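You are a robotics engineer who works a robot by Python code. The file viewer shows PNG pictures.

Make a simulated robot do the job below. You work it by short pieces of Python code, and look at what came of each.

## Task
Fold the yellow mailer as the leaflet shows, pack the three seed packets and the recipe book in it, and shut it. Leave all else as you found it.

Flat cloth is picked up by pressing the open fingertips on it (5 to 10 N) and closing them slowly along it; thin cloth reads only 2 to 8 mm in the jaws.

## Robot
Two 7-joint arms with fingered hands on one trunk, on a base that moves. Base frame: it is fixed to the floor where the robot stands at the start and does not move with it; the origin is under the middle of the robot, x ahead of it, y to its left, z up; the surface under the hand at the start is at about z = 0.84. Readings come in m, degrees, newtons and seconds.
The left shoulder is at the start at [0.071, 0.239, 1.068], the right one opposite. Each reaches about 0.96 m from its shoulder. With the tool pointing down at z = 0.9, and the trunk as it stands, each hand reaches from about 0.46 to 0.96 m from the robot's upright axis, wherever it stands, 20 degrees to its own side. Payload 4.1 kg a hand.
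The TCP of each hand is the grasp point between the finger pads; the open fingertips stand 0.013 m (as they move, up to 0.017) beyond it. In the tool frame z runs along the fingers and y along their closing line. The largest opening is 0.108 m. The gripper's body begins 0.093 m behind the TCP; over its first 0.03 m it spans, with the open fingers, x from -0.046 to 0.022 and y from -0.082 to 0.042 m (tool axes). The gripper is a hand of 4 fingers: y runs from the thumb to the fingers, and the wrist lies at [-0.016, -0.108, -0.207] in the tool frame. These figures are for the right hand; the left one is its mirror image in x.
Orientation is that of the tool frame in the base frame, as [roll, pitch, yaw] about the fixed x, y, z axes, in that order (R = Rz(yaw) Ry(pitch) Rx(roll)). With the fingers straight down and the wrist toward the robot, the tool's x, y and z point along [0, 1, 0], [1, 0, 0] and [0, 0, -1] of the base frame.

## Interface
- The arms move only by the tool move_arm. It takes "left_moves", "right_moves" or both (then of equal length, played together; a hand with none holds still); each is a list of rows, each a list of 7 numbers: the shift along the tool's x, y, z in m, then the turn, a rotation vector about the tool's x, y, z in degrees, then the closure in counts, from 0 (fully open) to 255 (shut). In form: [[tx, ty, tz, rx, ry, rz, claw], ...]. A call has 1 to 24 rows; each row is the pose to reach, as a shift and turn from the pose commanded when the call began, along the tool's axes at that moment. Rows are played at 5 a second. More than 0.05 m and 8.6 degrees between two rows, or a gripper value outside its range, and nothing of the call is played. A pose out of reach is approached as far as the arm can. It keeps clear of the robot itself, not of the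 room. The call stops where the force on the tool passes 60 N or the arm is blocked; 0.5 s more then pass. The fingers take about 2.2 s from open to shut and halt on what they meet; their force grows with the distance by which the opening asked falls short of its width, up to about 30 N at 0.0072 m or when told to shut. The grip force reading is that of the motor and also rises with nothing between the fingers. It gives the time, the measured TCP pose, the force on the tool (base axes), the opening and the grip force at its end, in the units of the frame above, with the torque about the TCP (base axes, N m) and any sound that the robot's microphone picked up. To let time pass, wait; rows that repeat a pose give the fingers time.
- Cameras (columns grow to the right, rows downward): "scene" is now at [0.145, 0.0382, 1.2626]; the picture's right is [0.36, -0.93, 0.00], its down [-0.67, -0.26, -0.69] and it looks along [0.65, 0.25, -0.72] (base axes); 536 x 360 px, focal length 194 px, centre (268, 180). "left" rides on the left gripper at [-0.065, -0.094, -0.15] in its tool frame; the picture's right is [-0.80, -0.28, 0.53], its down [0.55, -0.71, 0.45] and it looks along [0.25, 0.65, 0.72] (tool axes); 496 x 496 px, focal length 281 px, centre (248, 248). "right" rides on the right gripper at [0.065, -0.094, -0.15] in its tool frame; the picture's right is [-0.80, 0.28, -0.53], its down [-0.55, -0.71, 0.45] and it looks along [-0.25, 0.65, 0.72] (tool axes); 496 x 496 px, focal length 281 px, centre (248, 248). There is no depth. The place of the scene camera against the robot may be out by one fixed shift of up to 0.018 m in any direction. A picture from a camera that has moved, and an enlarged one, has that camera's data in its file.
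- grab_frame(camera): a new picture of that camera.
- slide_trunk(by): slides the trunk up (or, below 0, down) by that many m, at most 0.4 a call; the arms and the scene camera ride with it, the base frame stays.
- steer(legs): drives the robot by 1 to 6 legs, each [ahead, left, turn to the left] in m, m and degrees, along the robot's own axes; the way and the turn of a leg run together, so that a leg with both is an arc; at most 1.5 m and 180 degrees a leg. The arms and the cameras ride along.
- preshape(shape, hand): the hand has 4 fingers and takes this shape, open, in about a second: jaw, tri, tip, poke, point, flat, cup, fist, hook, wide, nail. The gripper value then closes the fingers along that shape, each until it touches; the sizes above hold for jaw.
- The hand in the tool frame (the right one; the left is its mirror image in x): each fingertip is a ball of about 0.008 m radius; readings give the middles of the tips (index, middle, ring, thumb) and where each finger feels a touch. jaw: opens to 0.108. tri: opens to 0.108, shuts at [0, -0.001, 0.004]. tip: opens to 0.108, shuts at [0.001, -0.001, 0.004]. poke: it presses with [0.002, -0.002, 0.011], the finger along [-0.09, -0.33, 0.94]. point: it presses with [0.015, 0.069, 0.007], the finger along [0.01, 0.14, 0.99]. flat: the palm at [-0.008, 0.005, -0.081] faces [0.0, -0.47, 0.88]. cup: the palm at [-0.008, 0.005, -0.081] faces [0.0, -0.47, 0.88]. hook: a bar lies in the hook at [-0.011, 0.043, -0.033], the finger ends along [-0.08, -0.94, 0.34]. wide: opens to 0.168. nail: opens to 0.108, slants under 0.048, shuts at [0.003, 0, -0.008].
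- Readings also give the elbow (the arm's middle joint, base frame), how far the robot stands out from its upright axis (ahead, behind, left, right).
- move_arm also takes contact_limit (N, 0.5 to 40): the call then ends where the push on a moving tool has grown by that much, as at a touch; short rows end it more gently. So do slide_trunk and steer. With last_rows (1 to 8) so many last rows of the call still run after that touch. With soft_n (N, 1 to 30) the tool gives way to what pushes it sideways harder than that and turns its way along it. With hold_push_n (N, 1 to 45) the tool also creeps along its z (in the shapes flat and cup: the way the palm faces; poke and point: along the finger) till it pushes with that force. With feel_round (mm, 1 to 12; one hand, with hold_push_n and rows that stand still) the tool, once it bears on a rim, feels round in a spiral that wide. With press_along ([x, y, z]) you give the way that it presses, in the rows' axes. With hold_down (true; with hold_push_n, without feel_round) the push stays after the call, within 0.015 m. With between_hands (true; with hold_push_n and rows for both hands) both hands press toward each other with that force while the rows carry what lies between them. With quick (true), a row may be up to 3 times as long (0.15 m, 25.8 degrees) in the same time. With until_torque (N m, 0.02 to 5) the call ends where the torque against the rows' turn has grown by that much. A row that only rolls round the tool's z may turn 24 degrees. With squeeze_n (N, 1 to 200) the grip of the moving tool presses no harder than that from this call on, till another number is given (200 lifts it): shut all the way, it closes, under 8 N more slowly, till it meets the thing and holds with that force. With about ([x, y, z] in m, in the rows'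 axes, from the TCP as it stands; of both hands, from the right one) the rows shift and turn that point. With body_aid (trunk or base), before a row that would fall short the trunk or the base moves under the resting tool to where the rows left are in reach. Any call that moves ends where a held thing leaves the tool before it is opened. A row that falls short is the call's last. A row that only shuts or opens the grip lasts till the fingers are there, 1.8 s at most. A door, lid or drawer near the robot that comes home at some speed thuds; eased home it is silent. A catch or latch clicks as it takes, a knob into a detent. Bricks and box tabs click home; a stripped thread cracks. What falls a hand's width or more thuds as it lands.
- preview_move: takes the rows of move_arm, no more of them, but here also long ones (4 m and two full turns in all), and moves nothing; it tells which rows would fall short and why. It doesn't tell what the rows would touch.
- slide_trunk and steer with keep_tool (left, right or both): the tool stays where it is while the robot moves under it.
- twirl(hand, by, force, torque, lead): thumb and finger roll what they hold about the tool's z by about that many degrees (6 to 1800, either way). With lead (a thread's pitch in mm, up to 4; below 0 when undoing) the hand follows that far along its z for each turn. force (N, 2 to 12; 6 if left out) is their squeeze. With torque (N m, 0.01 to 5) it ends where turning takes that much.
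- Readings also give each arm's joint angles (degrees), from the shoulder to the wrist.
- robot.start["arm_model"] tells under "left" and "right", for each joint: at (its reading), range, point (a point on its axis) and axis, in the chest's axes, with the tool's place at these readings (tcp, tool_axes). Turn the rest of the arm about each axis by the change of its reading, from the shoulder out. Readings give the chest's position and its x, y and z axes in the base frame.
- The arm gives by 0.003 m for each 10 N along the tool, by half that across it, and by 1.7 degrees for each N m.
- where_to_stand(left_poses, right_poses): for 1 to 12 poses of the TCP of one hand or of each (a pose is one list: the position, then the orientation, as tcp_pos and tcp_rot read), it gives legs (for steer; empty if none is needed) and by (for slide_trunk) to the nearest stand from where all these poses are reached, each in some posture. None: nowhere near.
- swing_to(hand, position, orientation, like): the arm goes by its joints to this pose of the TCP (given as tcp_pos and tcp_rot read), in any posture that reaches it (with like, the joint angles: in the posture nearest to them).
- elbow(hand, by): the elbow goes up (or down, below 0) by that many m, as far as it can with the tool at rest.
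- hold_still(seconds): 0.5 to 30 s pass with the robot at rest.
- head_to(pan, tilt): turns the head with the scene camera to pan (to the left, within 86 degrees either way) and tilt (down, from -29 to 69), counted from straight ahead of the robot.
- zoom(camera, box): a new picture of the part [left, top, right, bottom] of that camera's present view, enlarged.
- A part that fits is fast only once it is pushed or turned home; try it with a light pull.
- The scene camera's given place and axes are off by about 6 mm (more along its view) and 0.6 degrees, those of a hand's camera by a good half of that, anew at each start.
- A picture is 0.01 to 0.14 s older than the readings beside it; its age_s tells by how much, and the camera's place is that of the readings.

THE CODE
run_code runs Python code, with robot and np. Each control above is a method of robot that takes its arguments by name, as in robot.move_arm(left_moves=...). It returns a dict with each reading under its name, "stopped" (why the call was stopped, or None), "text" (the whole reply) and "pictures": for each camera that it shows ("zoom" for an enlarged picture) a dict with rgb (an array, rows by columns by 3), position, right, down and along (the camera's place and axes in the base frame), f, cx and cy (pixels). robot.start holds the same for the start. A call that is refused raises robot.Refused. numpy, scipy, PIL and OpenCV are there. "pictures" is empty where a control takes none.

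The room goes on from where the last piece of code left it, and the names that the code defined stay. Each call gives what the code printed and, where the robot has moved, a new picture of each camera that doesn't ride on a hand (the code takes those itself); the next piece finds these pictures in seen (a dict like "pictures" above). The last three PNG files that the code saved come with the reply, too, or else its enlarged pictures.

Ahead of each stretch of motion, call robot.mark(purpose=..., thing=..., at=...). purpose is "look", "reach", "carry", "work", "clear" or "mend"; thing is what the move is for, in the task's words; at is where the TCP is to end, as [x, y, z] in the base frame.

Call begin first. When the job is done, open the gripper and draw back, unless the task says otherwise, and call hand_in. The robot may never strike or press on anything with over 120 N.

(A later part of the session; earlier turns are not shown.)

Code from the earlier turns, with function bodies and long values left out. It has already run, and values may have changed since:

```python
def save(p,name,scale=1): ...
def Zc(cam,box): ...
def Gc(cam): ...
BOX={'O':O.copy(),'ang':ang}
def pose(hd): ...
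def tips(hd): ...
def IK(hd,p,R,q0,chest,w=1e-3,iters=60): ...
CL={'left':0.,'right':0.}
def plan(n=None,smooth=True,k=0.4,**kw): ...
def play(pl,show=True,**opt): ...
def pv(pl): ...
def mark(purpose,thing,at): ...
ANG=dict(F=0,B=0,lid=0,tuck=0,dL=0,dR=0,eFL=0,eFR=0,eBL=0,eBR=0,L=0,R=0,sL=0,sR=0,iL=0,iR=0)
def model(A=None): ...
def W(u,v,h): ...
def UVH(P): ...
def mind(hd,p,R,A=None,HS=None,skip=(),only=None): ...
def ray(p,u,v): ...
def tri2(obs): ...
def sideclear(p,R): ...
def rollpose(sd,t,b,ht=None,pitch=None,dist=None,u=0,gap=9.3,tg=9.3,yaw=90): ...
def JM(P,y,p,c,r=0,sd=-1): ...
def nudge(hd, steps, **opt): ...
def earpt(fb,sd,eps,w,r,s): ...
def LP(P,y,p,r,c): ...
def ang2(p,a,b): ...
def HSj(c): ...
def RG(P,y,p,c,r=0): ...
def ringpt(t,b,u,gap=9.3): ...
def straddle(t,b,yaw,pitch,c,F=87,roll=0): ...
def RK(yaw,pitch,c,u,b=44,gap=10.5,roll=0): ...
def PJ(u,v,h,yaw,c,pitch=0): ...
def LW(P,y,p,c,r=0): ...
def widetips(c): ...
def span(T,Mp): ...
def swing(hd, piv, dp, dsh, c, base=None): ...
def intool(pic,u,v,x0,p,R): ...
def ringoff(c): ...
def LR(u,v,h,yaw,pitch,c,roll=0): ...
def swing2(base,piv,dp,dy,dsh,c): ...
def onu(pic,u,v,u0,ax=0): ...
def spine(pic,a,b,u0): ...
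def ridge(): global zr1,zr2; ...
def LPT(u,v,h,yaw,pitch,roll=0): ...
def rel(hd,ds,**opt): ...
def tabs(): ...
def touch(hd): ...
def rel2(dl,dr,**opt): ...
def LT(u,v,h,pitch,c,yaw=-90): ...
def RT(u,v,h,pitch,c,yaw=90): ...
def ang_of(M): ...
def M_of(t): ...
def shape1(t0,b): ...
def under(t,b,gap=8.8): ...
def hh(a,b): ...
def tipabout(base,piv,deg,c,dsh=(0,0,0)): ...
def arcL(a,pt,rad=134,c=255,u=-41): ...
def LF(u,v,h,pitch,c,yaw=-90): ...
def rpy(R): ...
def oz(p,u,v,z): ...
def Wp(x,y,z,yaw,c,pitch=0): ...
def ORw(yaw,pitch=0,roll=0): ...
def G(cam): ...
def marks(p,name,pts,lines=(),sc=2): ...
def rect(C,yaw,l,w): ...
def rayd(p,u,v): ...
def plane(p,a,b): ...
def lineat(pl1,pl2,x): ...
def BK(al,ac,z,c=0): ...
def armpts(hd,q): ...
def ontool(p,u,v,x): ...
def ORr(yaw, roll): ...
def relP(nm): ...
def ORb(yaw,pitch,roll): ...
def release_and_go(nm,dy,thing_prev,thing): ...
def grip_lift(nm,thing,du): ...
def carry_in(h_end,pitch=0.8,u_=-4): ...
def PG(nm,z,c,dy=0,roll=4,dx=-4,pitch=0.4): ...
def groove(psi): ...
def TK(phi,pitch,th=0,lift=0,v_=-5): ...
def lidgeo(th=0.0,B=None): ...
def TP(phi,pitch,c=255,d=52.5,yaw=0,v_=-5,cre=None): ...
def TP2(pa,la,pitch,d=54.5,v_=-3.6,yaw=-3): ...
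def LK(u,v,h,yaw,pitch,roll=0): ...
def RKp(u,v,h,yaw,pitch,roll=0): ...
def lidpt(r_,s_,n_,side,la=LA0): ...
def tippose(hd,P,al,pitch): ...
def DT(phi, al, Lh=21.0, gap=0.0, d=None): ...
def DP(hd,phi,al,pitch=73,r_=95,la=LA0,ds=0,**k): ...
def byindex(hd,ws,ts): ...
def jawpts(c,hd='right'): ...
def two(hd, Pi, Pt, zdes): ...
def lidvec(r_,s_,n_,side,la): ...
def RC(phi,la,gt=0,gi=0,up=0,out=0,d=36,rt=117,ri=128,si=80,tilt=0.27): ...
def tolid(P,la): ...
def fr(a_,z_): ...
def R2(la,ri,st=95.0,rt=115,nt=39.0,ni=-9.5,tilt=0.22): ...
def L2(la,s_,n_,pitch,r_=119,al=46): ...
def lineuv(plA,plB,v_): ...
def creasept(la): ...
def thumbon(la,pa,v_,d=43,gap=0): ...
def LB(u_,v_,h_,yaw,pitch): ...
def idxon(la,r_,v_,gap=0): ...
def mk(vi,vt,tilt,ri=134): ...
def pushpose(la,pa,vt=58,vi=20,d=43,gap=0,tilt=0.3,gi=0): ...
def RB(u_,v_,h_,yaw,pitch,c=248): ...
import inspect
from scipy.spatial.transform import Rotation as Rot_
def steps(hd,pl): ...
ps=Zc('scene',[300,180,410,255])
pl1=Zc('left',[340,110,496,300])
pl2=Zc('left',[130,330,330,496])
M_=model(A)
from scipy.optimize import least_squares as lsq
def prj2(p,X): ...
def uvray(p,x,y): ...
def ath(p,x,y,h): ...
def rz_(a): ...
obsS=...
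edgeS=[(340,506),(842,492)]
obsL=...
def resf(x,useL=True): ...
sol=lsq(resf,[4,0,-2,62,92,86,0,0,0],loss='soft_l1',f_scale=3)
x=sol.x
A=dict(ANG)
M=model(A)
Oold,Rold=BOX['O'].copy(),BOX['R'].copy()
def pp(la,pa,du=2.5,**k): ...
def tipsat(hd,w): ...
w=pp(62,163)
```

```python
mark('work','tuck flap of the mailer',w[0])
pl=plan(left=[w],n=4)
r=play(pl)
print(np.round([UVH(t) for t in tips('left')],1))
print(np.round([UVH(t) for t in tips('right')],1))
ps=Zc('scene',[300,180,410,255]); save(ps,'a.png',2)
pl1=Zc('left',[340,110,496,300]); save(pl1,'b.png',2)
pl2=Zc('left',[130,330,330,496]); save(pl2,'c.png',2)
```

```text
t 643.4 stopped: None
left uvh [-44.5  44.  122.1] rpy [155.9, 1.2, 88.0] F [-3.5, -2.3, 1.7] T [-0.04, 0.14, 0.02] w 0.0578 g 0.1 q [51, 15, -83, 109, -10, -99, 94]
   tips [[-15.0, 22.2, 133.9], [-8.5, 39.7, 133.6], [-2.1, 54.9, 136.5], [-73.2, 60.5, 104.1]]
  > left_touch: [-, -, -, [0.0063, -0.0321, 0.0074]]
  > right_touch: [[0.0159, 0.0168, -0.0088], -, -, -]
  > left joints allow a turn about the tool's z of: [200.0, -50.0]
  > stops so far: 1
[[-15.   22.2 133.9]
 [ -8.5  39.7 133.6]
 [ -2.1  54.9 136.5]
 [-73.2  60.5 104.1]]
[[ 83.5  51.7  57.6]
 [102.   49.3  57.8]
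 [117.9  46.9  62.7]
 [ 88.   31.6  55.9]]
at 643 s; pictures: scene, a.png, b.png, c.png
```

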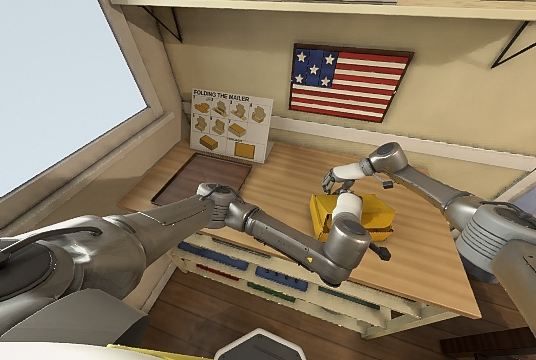

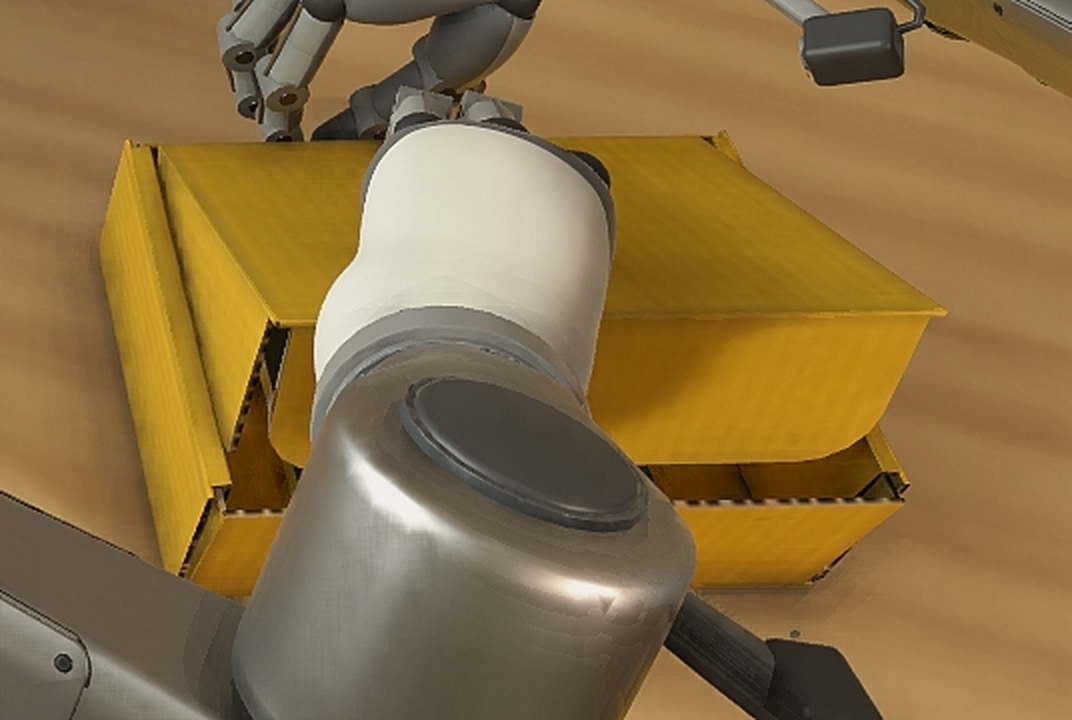

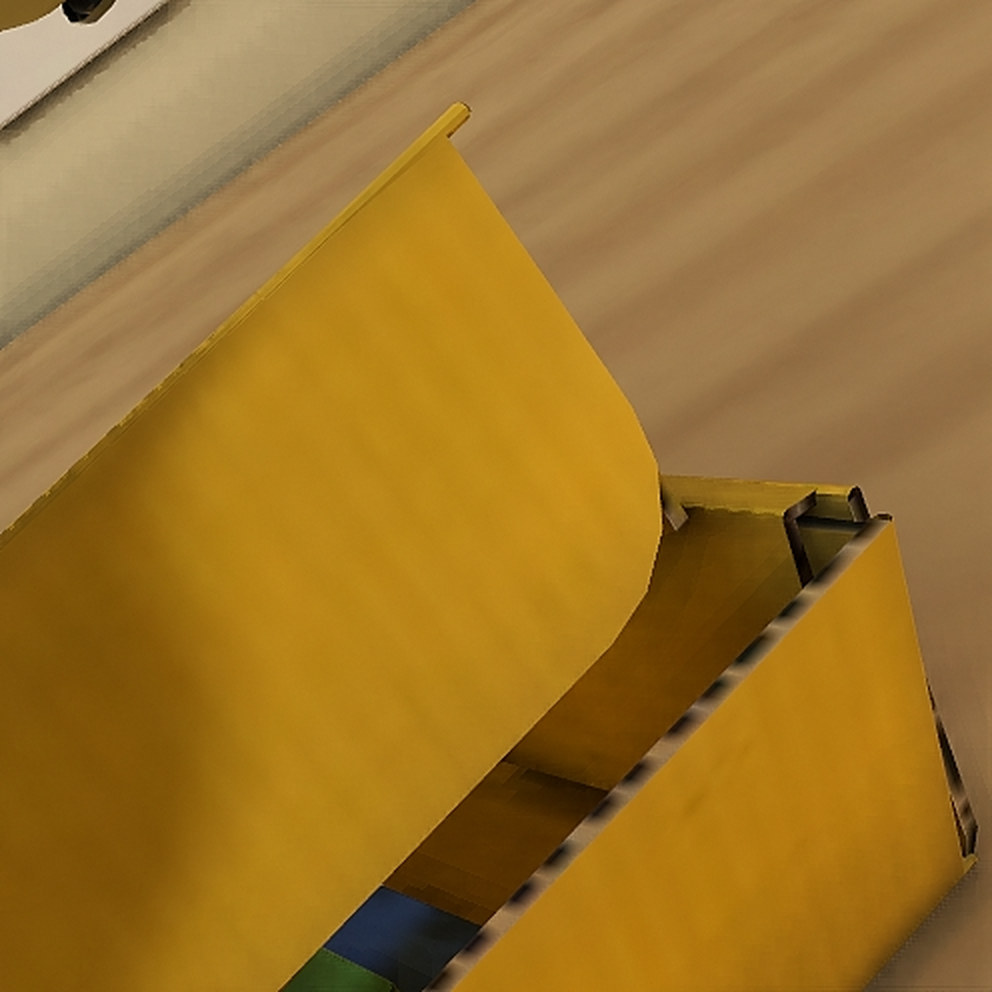

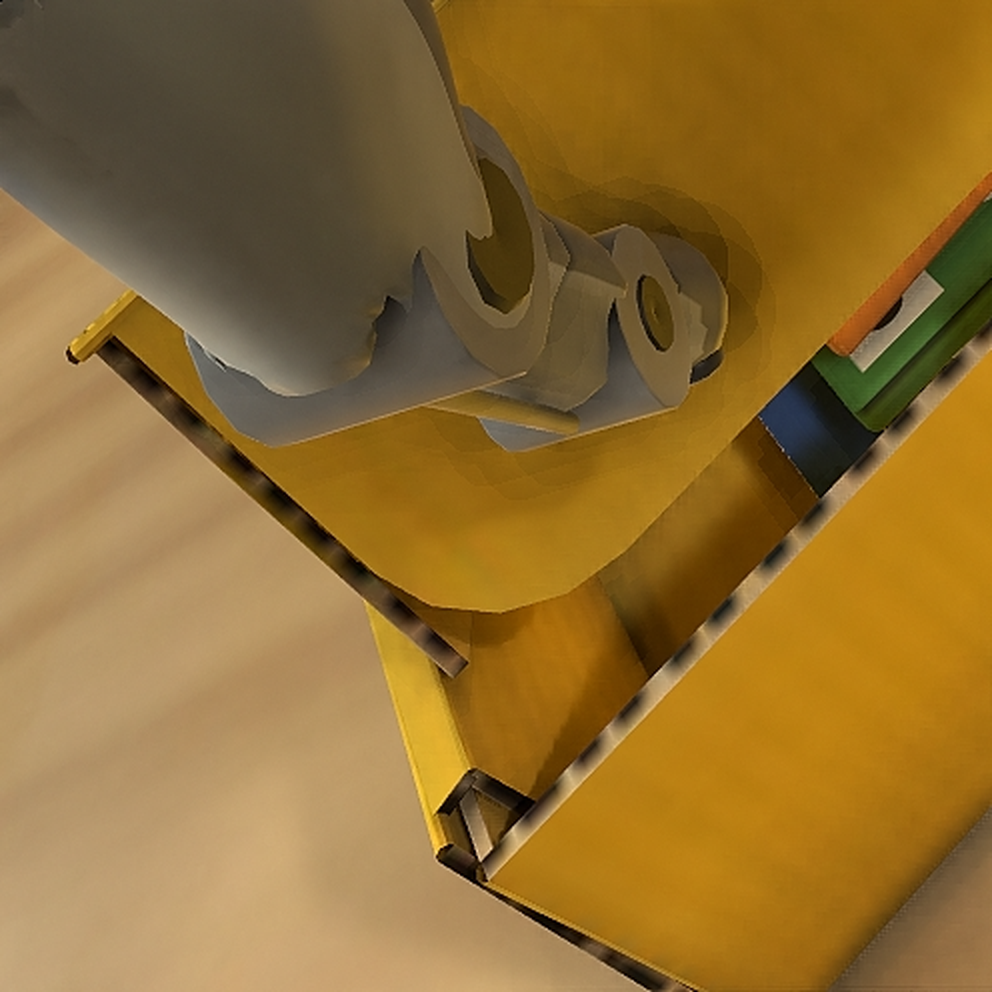

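```python
def Rrpy(r_,p_,y_): return Rot_.from_euler('xyz',[r_,p_,y_],degrees=True).as_matrix()
tl_L=(np.array(tips('left'))-pose('left')[0])@pose('left')[1]
def onlid(la,r_,rpy_,v_=20,gap=0):
    R_=Rrpy(*rpy_); tgt=np.array(idxon(la,r_,v_,gap))
    Rb=BOX['R'].T@R_
    tb=(Rb@tl_L.T).T*1000
    nrm=np.array([np.cos(np.radians(la)),0,np.sin(np.radians(la))])
    off=min((tb[i]-tb[0])@nrm for i in range(3))
    tgt=tgt-nrm*off
    return (W(*(tgt-tb[0])),R_,CL['left'])
WD=[pp(65,168,du=0),pp(69,171,du=0),onlid(73,113,(161,3,88)),onlid(78,116,(169,6,88)),onlid(84,118,(175,8,88)),onlid(90,119,(178,8,88))]
for la,w in zip((65,69,73,78,84,90),WD):
    A=dict(ANG);A['lid']=la
    cr=creasept(la)
    pa=180-np.degrees(np.arctan2(cr[0]+79.5,cr[1]-72)) if la>69 else {65:168,69:171}[la]
    pa=max(pa,174) if la>=78 else pa
    A['tuck']=pa-la
    print(la,round(pa),np.round(UVH(w[0]),1),np.round(rpy(w[1]),1),tipsat('left',w).tolist())
    print('    ',mind('left',w[0],w[1],A,HSj(w[2])),mind('left',w[0],w[1],A,HSj(w[2]),only=('F',)),mind('left',w[0],w[1],A,HSj(w[2]),only=('tuck',)))
pl=plan(left=WD,n=16); print(steps('left',pl)); pv(pl)
```

```text
65 168 [-49.3  42.1 115.1] [153.5   0.1  87.9] [[-20.5, 20.4, 128.2], [-13.9, 37.8, 128.2], [-7.7, 53.0, 131.4], [-77.2, 58.7, 95.7]]
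     (np.float64(-0.029374601004332312), 'thtip/tuck') (np.float64(18.176868472017926), 'thtip/F') (np.float64(-0.029374601004332312), 'thtip/tuck')
69 171 [-52.7  42.1 106.4] [149.8  -1.5  87.9] [[-24.9, 20.4, 121.5], [-18.3, 37.8, 121.9], [-12.3, 53.0, 125.6], [-79.1, 58.7, 85.1]]
     (np.float64(0.06041543686405415), 'thtip/tuck') (np.float64(7.380482039017474), 'thtip/F') (np.float64(0.06041543686405415), 'thtip/tuck')
73 165 [-58.2  41.9 104.6] [161.   3.  88.] [[-27.9, 20.0, 113.4], [-21.3, 37.4, 112.6], [-14.6, 52.6, 115.0], [-88.4, 58.7, 89.5]]
     (np.float64(0.23052815552019723), 'ixtip/lid') (np.float64(11.911075119158046), 'thtip/F') (np.float64(4.314071425055854), 'thtip/tuck')
78 174 [-65.   42.3 100.8] [169.   6.  88.] [[-33.9, 20.0, 104.9], [-27.4, 37.4, 103.2], [-20.2, 52.4, 104.8], [-96.9, 59.5, 90.5]]
     (np.float64(0.4537923118952669), 'mdtip/lid') (np.float64(16.351371113880322), 'thtip/F') (np.float64(15.826532770462482), 'thtip/tuck')
84 174 [-69.5  42.7  94. ] [175.   8.  88.] [[-38.5, 20.0, 94.5], [-32.0, 37.3, 92.3], [-24.5, 52.2, 93.2], [-102.2, 60.4, 87.4]]
     (np.float64(0.552999187645181), 'mdtip/lid') (np.float64(17.442007067464523), 'thtip/F') (np.float64(19.835659694977636), 'thtip/tuck')
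90 174 [-72.   42.9  84.3] [178.   8.  88.] [[-41.2, 20.0, 82.8], [-34.6, 37.3, 80.7], [-27.0, 52.2, 81.5], [-104.8, 61.0, 79.6]]
     (np.float64(0.6175573423899312), 'mdtip/lid') (np.float64(15.433470923094855), 'thtip/F') (np.float64(22.72300197389798), 'thtip/tuck')
[(np.float64(5.4), np.float64(1.5)), (np.float64(5.2), np.float64(1.8)), (np.float64(5.6), np.float64(2.0)), (np.float64(2.5), np.float64(0.4)), (np.float64(1.3), np.float64(2.5)), (np.float64(1.1), np.float64(2.6)), (np.float64(1.1), np.float64(2.7)), (np.float64(1.4), np.float64(2.8)), (np.float64(2.0), np.float64(2.8)), (np.float64(2.6), np.float64(2.7)), (np.float64(2.7), np.float64(2.6)), (np.float64(2.5), np.float64(2.5)), (np.float64(2.8), np.float64(2.3)), (np.float64(3.2), np.float64(2.0)), (np.float64(4.7), np.float64(1.8)), (np.float64(5.9), np.float64(1.5))]
rows 16
every row is in reach
left fingertips at the last pose, as now bent (base frame): [[0.576, 0.163, 0.924], [0.575, 0.181, 0.921], [0.577, 0.198, 0.923], [0.502, 0.178, 0.92]]
at 643 s; pictures: scene
```

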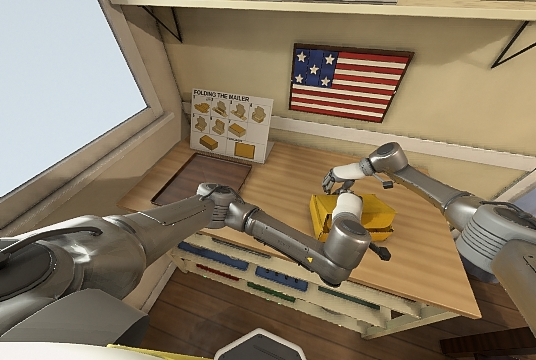

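```python
mark('work','lid of the mailer',WD[3][0])
pl=plan(left=WD[:4],n=11); print(steps('left',pl))
r=play(pl,contact_limit=10)
print(np.round([UVH(t) for t in tips('left')],1))
ps=Zc('scene',[300,180,410,255]); save(ps,'a.png',2)
pl1=Gc('left'); save(pl1,'b.png',2)
```

```text
[(np.float64(6.0), np.float64(1.7)), (np.float64(6.1), np.float64(2.1)), (np.float64(5.7), np.float64(2.5)), (np.float64(1.7), np.float64(2.1)), (np.float64(1.3), np.float64(3.0)), (np.float64(1.2), np.float64(3.0)), (np.float64(1.5), np.float64(3.0)), (np.float64(1.9), np.float64(2.8)), (np.float64(2.2), np.float64(2.5)), (np.float64(2.1), np.float64(2.1)), (np.float64(1.8), np.float64(1.7))]
t 646.2 stopped: None
left uvh [-64.3  41.6 101.5] rpy [168.5, 6.1, 87.6] F [1.4, 0.6, 3.0] T [0.04, -0.15, 0.01] w 0.0578 g 0.1 q [48, 15, -77, 111, 1, -96, 93]
   tips [[-35.6, 19.9, 104.7], [-24.7, 34.3, 103.6], [-19.6, 51.5, 105.7], [-96.1, 59.0, 90.8]]
  > left_touch: [-, [0.0138, 0.0379, 0.0134], -, -]
  > left joints allow a turn about the tool's z of: [230.0, -30.0]
  > stops so far: 1
[[-35.6  19.9 104.7]
 [-24.7  34.3 103.6]
 [-19.6  51.5 105.7]
 [-96.1  59.   90.8]]
at 646 s; pictures: scene, a.png, b.png
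```

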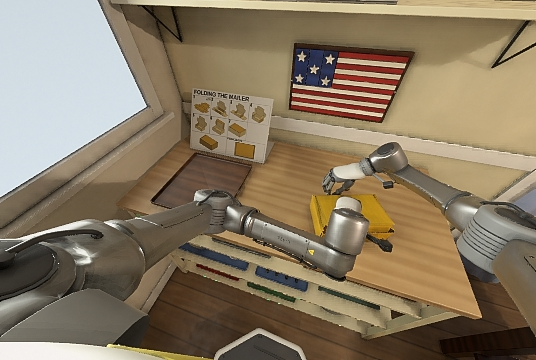

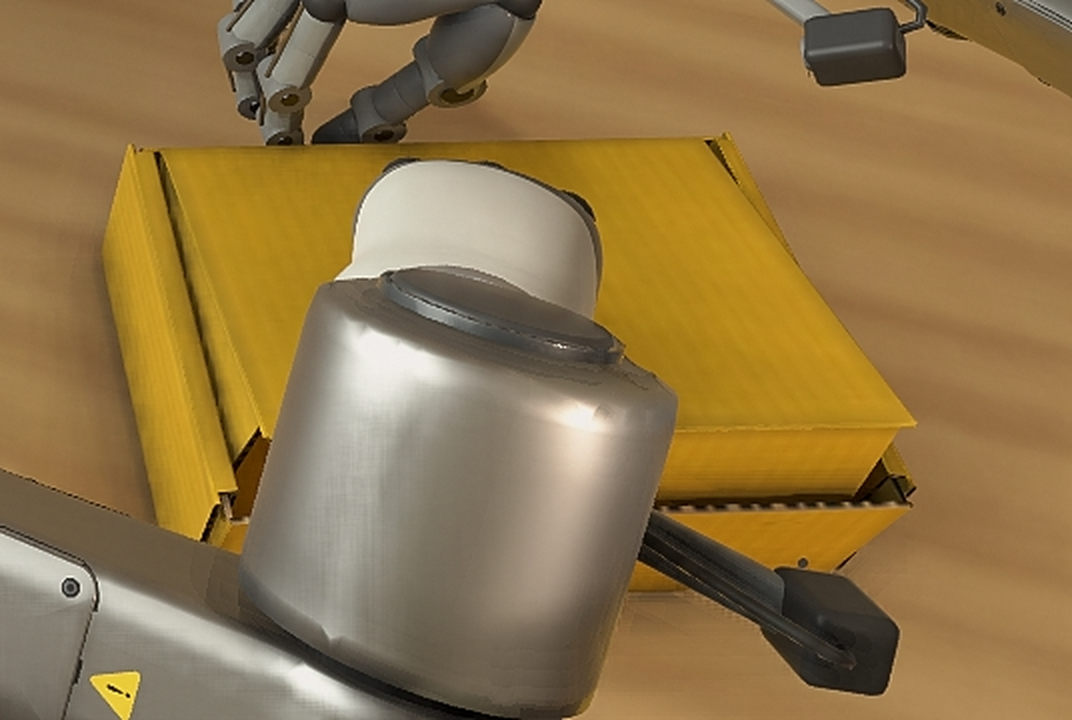

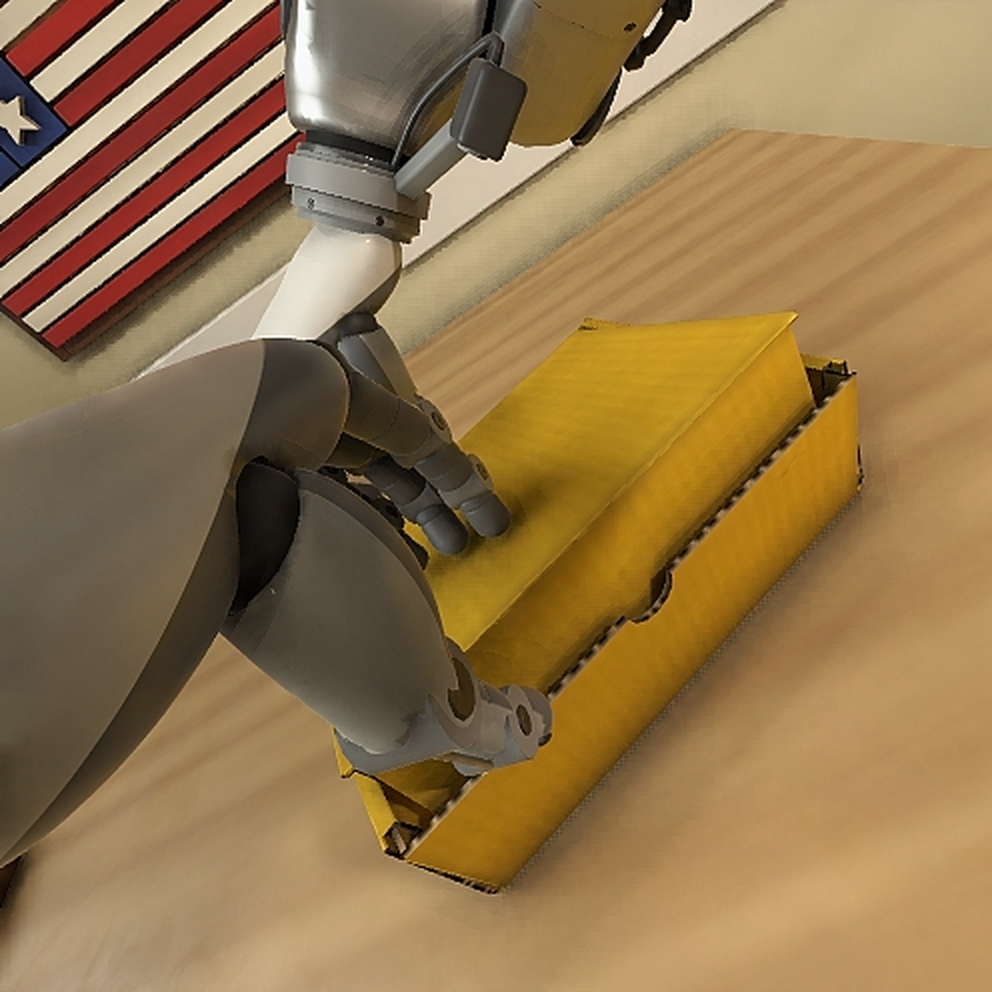

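```python
WE=[WD[4],WD[5],onlid(93.5,119,(179,8,88))]
mark('work','lid of the mailer',WE[-1][0])
pl=plan(left=WE,n=8); print(steps('left',pl))
r=play(pl,contact_limit=9)
print(np.round([UVH(t) for t in tips('left')],1))
ps=Zc('scene',[300,180,410,255]); save(ps,'a.png',2)
pl1=Gc('left'); save(pl1,'b.png',2)
pr=Gc('right'); save(pr,'c.png',2)
```

```text
[(np.float64(0.8), np.float64(1.0)), (np.float64(1.3), np.float64(1.3)), (np.float64(2.1), np.float64(1.5)), (np.float64(2.8), np.float64(1.6)), (np.float64(3.2), np.float64(1.6)), (np.float64(4.7), np.float64(1.5)), (np.float64(5.2), np.float64(1.3)), (np.float64(5.7), np.float64(0.9))]
t 648.7 stopped: stopped in row 8 (left hand): the force on the tool changed by as much as was asked; the commanded pose now lies on the row's line, as far along as the tool got
left uvh [-72.2  42.2  85. ] rpy [178.5, 7.7, 88.1] F [-0.7, 0.0, 4.0] T [0.02, -0.13, -0.02] w 0.0567 g 0.1 q [48, 15, -72, 110, 11, -94, 91]
   tips [[-42.4, 19.3, 83.8], [-35.7, 35.7, 81.0], [-27.2, 51.5, 82.0], [-105.0, 60.3, 80.6]]
  > left_touch: [-, [0.0151, 0.0347, 0.0136], -, -]
  > left joints allow a turn about the tool's z of: [90.0, -30.0]
  > stops so far: 1
  > stopped in row 8 (left hand): the force on the tool changed by as much as was asked; the commanded pose now lies on the row's line, as far along as the tool got
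[[ -42.4   19.3   83.8]
 [ -35.7   35.7   81. ]
 [ -27.2   51.5   82. ]
 [-105.    60.3   80.6]]
at 649 s; pictures: scene, a.png, b.png, c.png
```

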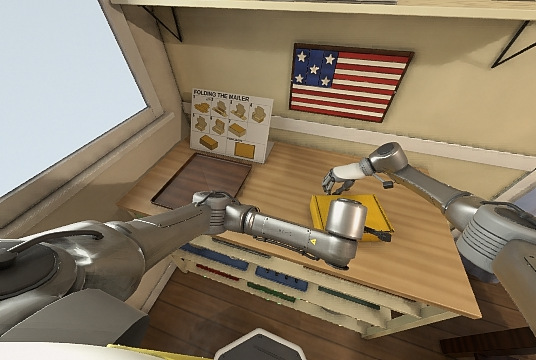

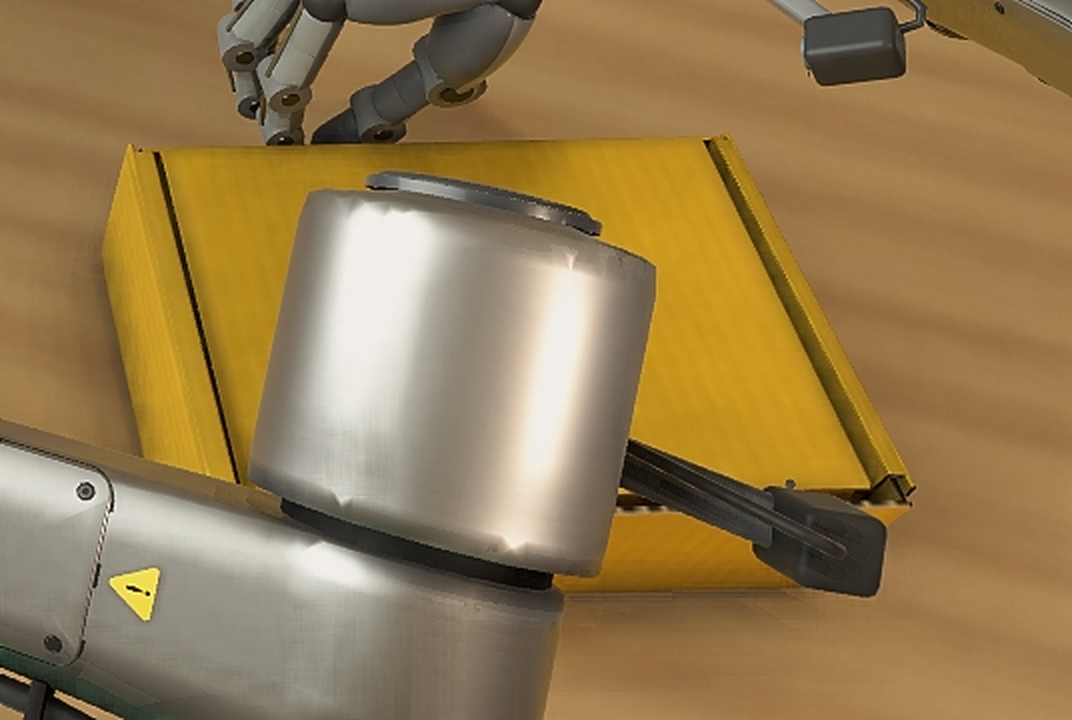

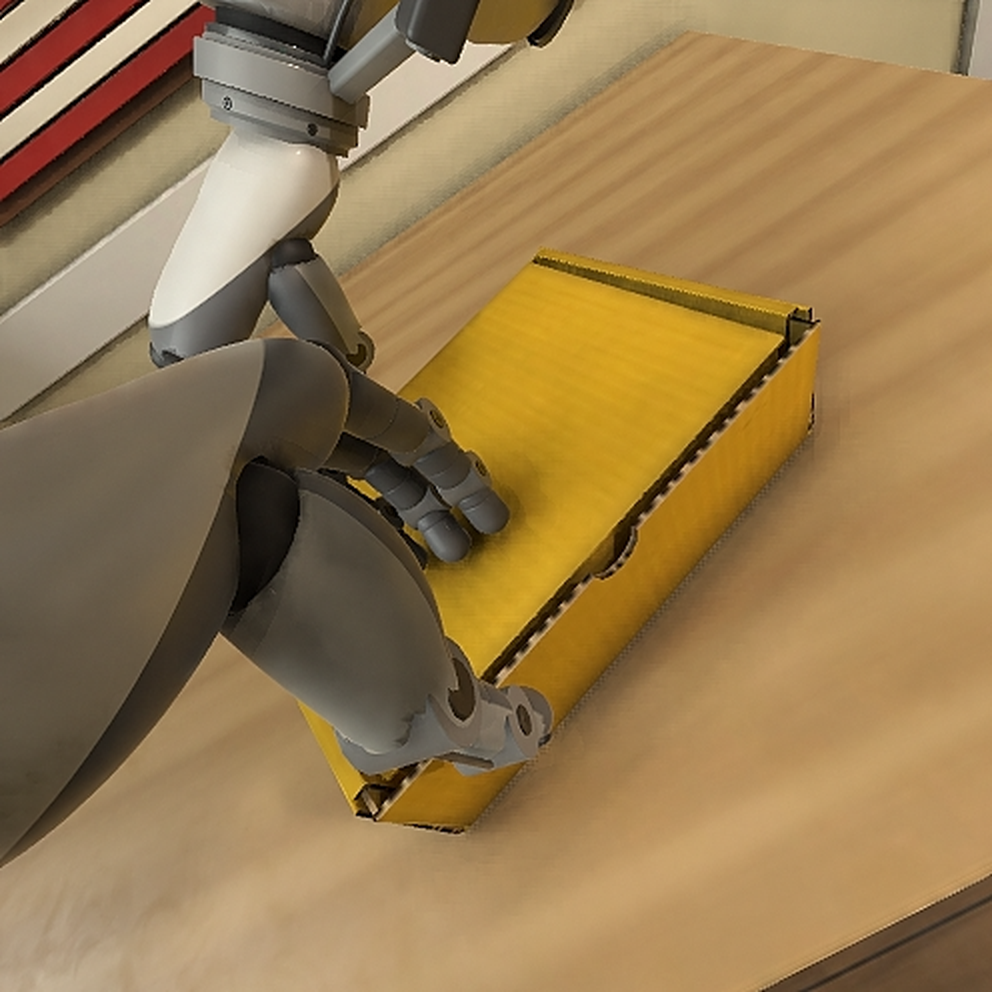

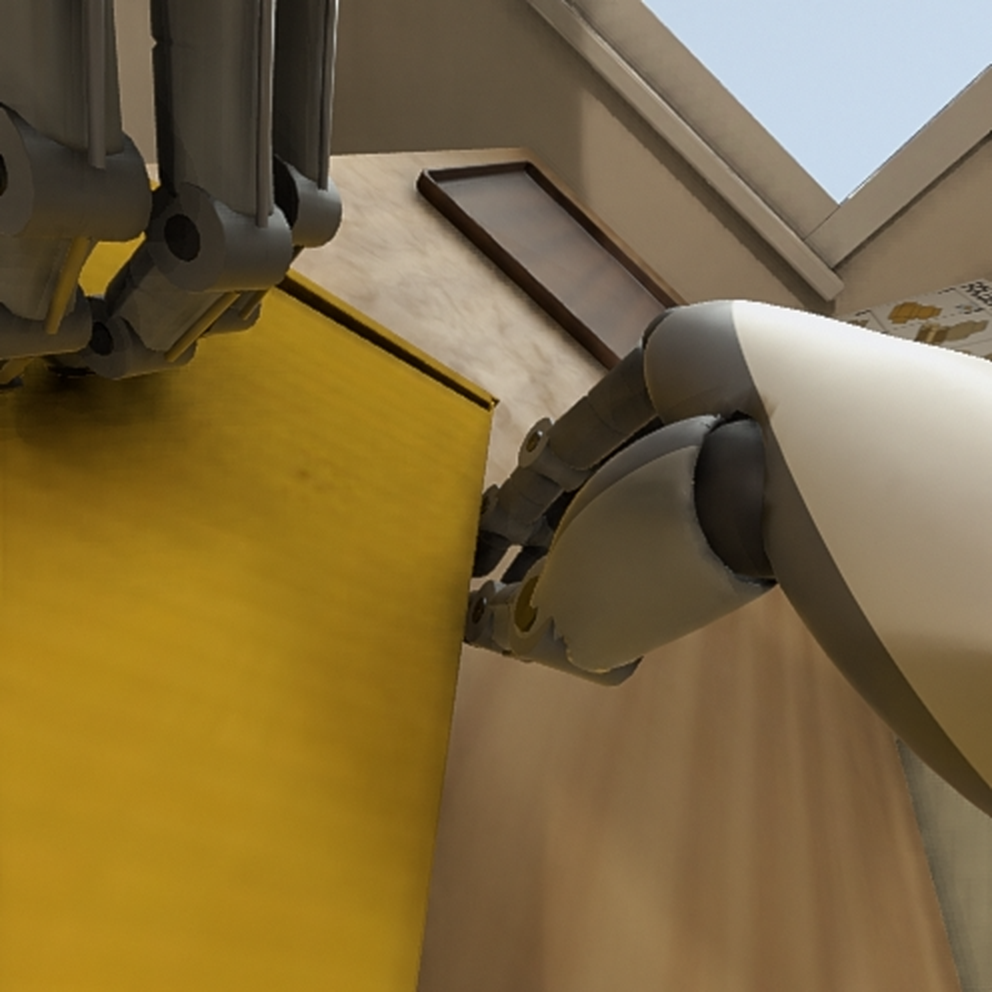

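```python
p_,R_=pose('left')[:2]
mark('clear','lid of the mailer',p_+BOX['R']@np.array([-6,0,42])/1000)
r=rel('left',[(0,0,3),(0,0,9),(-1,0,18),(-3,0,30),(-6,0,42)])
print(np.round([UVH(t) for t in tips('left')],1))
ps=Zc('scene',[300,180,410,255]); save(ps,'a.png',2)
pl1=Gc('left'); save(pl1,'b.png',2)
pr=Gc('right'); save(pr,'c.png',2)
```

```text
t 650.1 stopped: None
left uvh [-80.1  41.5 125.5] rpy [178.7, 7.8, 88.0] F [-0.4, 0.8, 0.1] T [0.02, 0.02, 0.0] w 0.0576 g 0.1 q [50, 14, -69, 114, 13, -100, 90]
   tips [[-50.4, 18.5, 124.1], [-42.5, 35.2, 121.2], [-35.1, 50.7, 122.3], [-112.9, 59.6, 121.2]]
  > left joints allow a turn about the tool's z of: [270.0, -20.0]
  > stops so far: 1
[[ -50.4   18.5  124.1]
 [ -42.5   35.2  121.2]
 [ -35.1   50.7  122.3]
 [-112.9   59.6  121.2]]
at 650 s; pictures: scene, a.png, b.png, c.png
```

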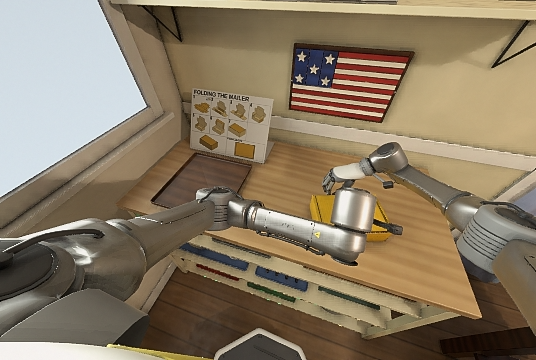

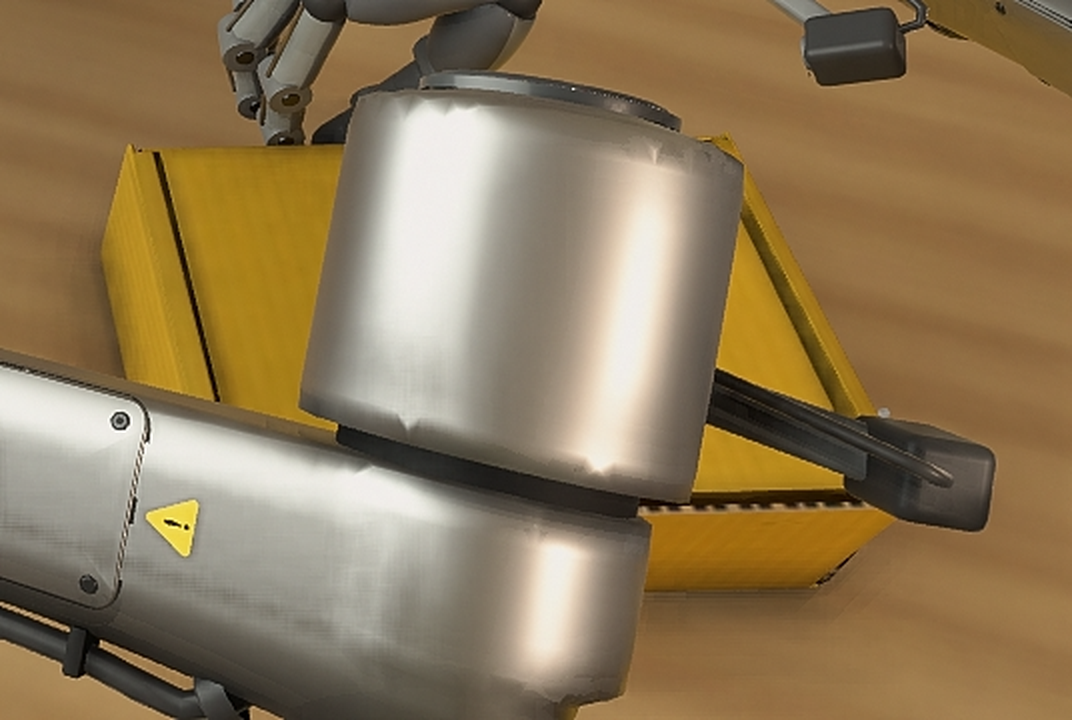

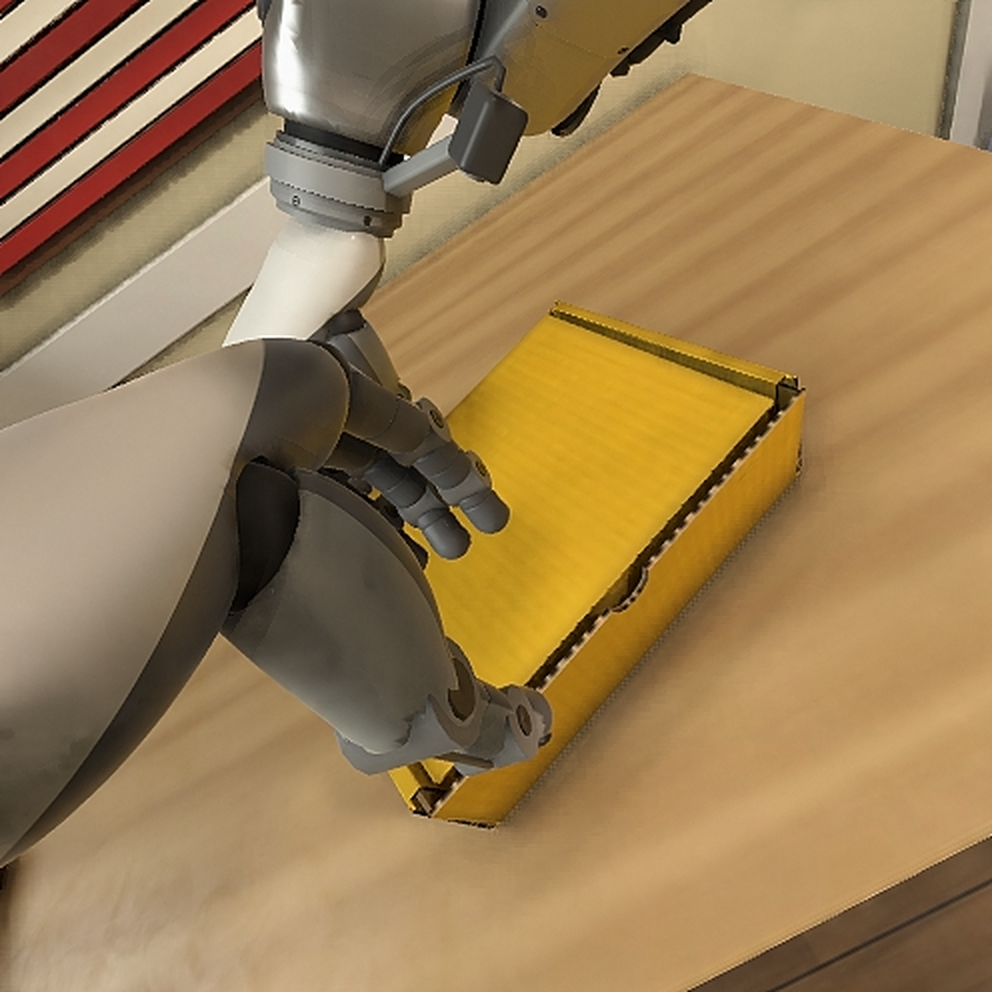

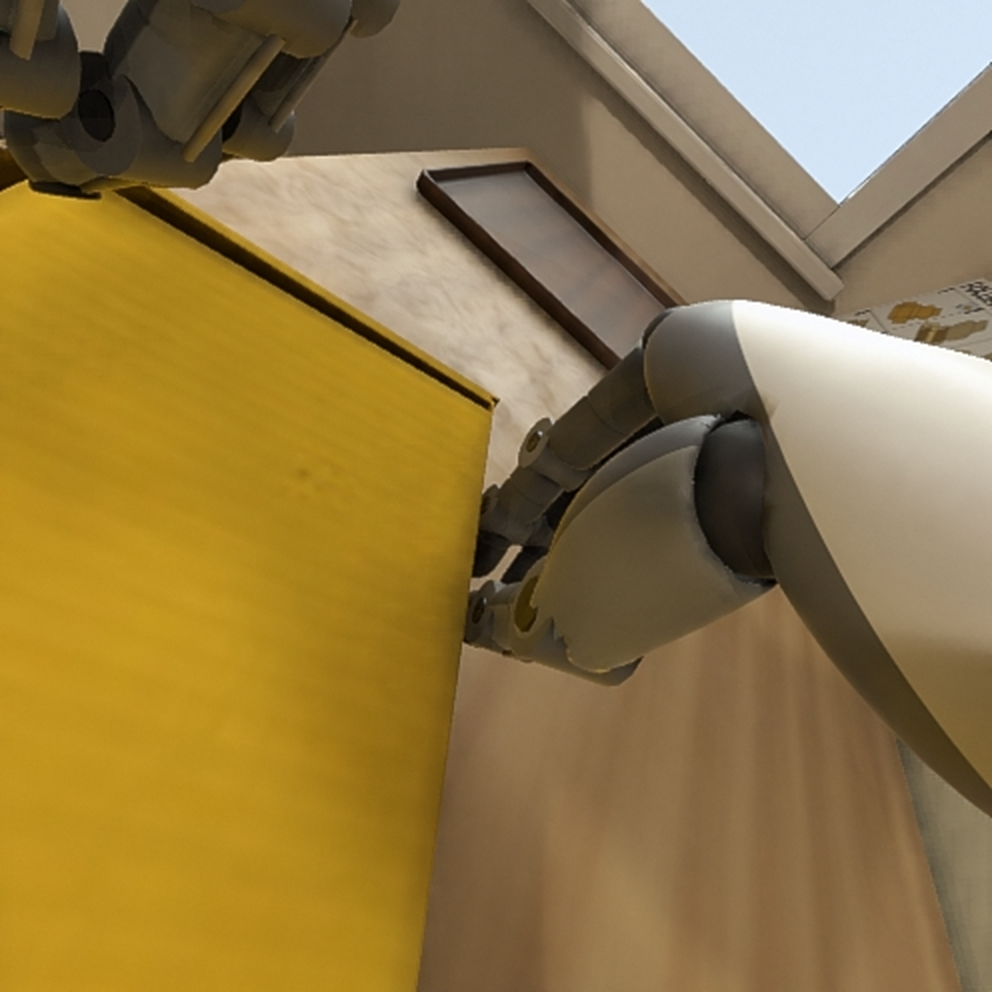

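```python
ANG['lid']=90.5;ANG['tuck']=89
pL,RL=pose('left')[:2]; pR,RR_=pose('right')[:2]
WLf=[(W(-110,80,175),Rrpy(179,6,89),70),(np.array([0.455,0.33,1.06]),Rrpy(180,2,92),0),(np.array([0.44,0.47,1.07]),Rrpy(180,0,95),0)]
WRf=[(W(102,36,100),RR_,235),(W(96,-10,160),Rrpy(166,0,-171),140),(W(45,-125,200),Rrpy(163,0,178),20),(W(-45,-215,220),Rrpy(165,0,160),0)]
pl=plan(left=WLf,right=WRf,n=16)
print(steps('left',pl));print(steps('right',pl))
for (a,b) in zip(pl['left'],pl['right']):
    print(np.round(UVH(a[0])),round(a[2]),mind('left',a[0],a[1],ANG,HSj(a[2])),'|',np.round(UVH(b[0])),round(b[2]),mind('right',b[0],b[1],ANG,HSj(b[2])))
pv(pl)
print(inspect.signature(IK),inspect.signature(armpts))
print(np.round(WRf[-1][0],3))
```

```text
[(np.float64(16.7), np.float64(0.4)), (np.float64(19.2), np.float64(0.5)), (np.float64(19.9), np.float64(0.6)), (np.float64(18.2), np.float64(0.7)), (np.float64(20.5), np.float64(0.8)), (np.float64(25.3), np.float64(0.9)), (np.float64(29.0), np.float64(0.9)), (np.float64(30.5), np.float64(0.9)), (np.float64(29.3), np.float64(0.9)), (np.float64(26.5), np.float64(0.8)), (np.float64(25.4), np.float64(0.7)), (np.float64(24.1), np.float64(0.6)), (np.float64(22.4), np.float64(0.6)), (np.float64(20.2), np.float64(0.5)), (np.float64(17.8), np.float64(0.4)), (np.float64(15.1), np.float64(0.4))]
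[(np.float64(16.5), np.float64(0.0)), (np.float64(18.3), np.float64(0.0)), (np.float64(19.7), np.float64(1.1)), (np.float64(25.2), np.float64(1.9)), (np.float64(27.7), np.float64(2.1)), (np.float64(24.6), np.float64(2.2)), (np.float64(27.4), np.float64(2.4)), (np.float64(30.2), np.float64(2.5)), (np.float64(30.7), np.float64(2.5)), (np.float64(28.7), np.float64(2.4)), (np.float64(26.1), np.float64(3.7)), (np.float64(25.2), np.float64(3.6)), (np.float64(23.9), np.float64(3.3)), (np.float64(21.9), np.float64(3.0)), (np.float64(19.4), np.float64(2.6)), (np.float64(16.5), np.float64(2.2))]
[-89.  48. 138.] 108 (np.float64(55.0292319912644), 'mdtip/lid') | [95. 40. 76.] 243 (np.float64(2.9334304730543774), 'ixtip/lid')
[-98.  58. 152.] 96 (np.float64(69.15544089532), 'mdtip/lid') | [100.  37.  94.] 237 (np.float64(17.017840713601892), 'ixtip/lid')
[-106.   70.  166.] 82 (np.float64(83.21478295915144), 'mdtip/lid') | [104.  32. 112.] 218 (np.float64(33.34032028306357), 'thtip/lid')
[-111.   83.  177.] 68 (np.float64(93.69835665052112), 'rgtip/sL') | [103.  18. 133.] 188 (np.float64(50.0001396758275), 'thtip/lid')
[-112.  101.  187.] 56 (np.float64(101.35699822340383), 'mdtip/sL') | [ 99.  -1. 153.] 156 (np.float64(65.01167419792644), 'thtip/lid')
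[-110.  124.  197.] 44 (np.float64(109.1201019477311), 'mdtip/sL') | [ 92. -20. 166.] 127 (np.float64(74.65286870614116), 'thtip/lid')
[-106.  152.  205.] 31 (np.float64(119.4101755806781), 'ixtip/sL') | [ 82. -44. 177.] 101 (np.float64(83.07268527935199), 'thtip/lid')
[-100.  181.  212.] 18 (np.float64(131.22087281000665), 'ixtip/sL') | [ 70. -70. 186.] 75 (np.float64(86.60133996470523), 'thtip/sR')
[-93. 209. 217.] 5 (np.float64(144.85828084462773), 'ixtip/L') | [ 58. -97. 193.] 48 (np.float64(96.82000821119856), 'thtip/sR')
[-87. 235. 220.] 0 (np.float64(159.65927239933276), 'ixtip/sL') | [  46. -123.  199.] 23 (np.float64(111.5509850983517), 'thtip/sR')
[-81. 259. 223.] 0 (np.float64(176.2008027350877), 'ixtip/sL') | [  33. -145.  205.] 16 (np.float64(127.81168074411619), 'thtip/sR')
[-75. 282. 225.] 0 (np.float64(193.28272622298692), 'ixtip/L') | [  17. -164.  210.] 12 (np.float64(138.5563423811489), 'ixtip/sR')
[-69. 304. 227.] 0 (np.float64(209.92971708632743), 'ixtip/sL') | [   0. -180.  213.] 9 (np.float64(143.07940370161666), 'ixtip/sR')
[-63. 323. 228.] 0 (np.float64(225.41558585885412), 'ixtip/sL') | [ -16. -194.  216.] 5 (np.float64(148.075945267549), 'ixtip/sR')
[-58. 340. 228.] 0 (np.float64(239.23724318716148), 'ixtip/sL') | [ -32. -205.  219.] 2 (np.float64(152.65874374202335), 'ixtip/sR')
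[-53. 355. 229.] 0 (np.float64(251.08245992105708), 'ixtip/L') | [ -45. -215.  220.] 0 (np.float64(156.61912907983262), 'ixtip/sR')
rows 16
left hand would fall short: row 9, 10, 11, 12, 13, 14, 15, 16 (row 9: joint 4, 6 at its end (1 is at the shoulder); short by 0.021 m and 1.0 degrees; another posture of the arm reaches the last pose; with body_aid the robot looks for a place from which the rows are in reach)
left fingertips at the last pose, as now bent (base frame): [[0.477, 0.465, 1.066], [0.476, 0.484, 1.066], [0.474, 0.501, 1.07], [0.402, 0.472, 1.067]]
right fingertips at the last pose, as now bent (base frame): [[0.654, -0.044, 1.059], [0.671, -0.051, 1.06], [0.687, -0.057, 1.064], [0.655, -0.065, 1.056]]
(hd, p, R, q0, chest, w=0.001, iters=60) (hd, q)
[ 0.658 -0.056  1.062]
at 650 s; pictures: scene
```

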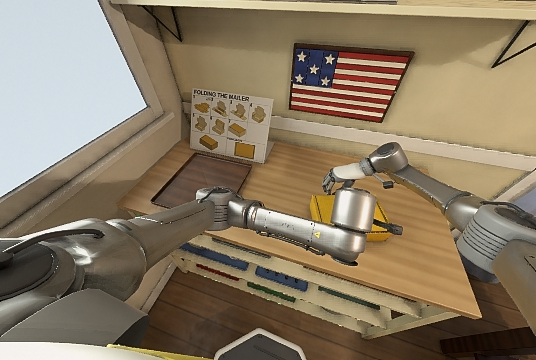

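```python
pS=Gc('scene')
for nm,(x,y) in dict(leafL=(190,150),leafR=(265,163),trayFR=(236,206),trayBR=(252,166)).items():
    print(nm,np.round(W(*ath(pS,2*x,2*y,0)),3))
WLf=[(W(-85,80,170),Rrpy(173,6,90),70),(np.array([0.525,0.33,1.035]),Rrpy(163,2,95),0),(np.array([0.525,0.44,1.04]),Rrpy(158,0,100),0)]
WRf=[(W(105,37,92),RR_,238),(W(98,-10,160),Rrpy(166,0,-171),140),(W(45,-125,200),Rrpy(163,0,178),20),(W(-45,-215,210),Rrpy(163,0,160),0)]
pl=plan(left=WLf,right=WRf,n=15)
print(np.max(steps('left',pl),0),np.max(steps('right',pl),0))
for (a,b) in list(zip(pl['left'],pl['right']))[:5]:
    print(np.round(UVH(a[0])),round(a[2]),mind('left',a[0],a[1],ANG,HSj(a[2])),'|',np.round(UVH(b[0])),round(b[2]),mind('right',b[0],b[1],ANG,HSj(b[2])))
pv(pl)
```

```text
leafL [0.792 0.98  0.842]
leafR [0.835 0.565 0.842]
trayFR [0.546 0.581 0.842]
trayBR [0.792 0.617 0.842]
[26.5  2.3] [33.1  3.9]
[-83.  50. 138.] 107 (np.float64(55.86066361889786), 'mdtip/lid') | [98. 40. 76.] 243 (np.float64(6.13757473437318), 'ixtip/lid')
[-86.  60. 152.] 94 (np.float64(71.1473864753469), 'mdtip/lid') | [105.  37.  94.] 236 (np.float64(20.453270583176934), 'ixtip/lid')
[-87.  72. 165.] 80 (np.float64(85.61567550213742), 'mdtip/lid') | [107.  29. 115.] 209 (np.float64(36.89235392620113), 'thtip/lid')
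[-83.  86. 173.] 65 (np.float64(92.41313311707911), 'thtip/L') | [105.  13. 138.] 178 (np.float64(54.26434764258604), 'thtip/lid')
[-74. 102. 179.] 53 (np.float64(93.02983158632178), 'thtip/L') | [ 99.  -7. 158.] 145 (np.float64(68.86843399392782), 'thtip/lid')
rows 15
every row is in reach
left fingertips at the last pose, as now bent (base frame): [[0.562, 0.439, 1.05], [0.558, 0.457, 1.05], [0.554, 0.474, 1.054], [0.491, 0.439, 1.023]]
right fingertips at the last pose, as now bent (base frame): [[0.654, -0.044, 1.049], [0.671, -0.051, 1.05], [0.687, -0.057, 1.055], [0.655, -0.064, 1.046]]
at 650 s; pictures: scene
```

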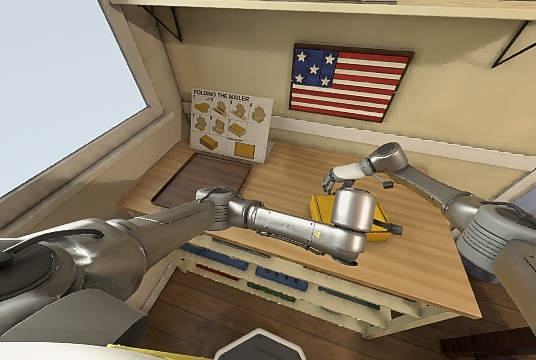

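```python
mark('clear','mailer',WLf[-1][0])
r=play(pl,contact_limit=None) if False else play(pl)
ps=Zc('scene',[300,180,410,255]); save(ps,'a.png',2)
pl1=Gc('left'); save(pl1,'b.png',2)
pr=Gc('right'); save(pr,'c.png',2)
```

```text
t 654.3 stopped: None
left uvh [ 14.8 295.8 198.5] rpy [157.9, 0.1, 100.3] F [-1.0, 0.6, -1.1] T [-0.02, -0.02, 0.02] w 0.1061 g 0.0 q [41, 47, -70, 143, -6, -109, 91]
   tips [[69.6, 275.1, 217.4], [74.0, 293.8, 216.4], [77.3, 312.2, 221.8], [-38.0, 314.6, 174.2]]
right uvh [ -45.8 -215.4  209.4] rpy [163.0, -0.1, 160.1] F [1.4, -0.2, 1.0] T [-0.03, -0.02, 0.04] w 0.103 g 0.0 q [50, 71, -59, 72, -38, 58, 97]
   tips [[-13.6, -165.8, 222.7], [1.0, -177.8, 224.3], [14.1, -189.5, 226.6], [-78.9, -262.8, 189.9]]
  > left joints allow a turn about the tool's z of: [30.0, 0.0]
  > right joints allow a turn about the tool's z of: [50.0, -290.0]
  > stops so far: 1
at 654 s; pictures: scene, a.png, b.png, c.png
```

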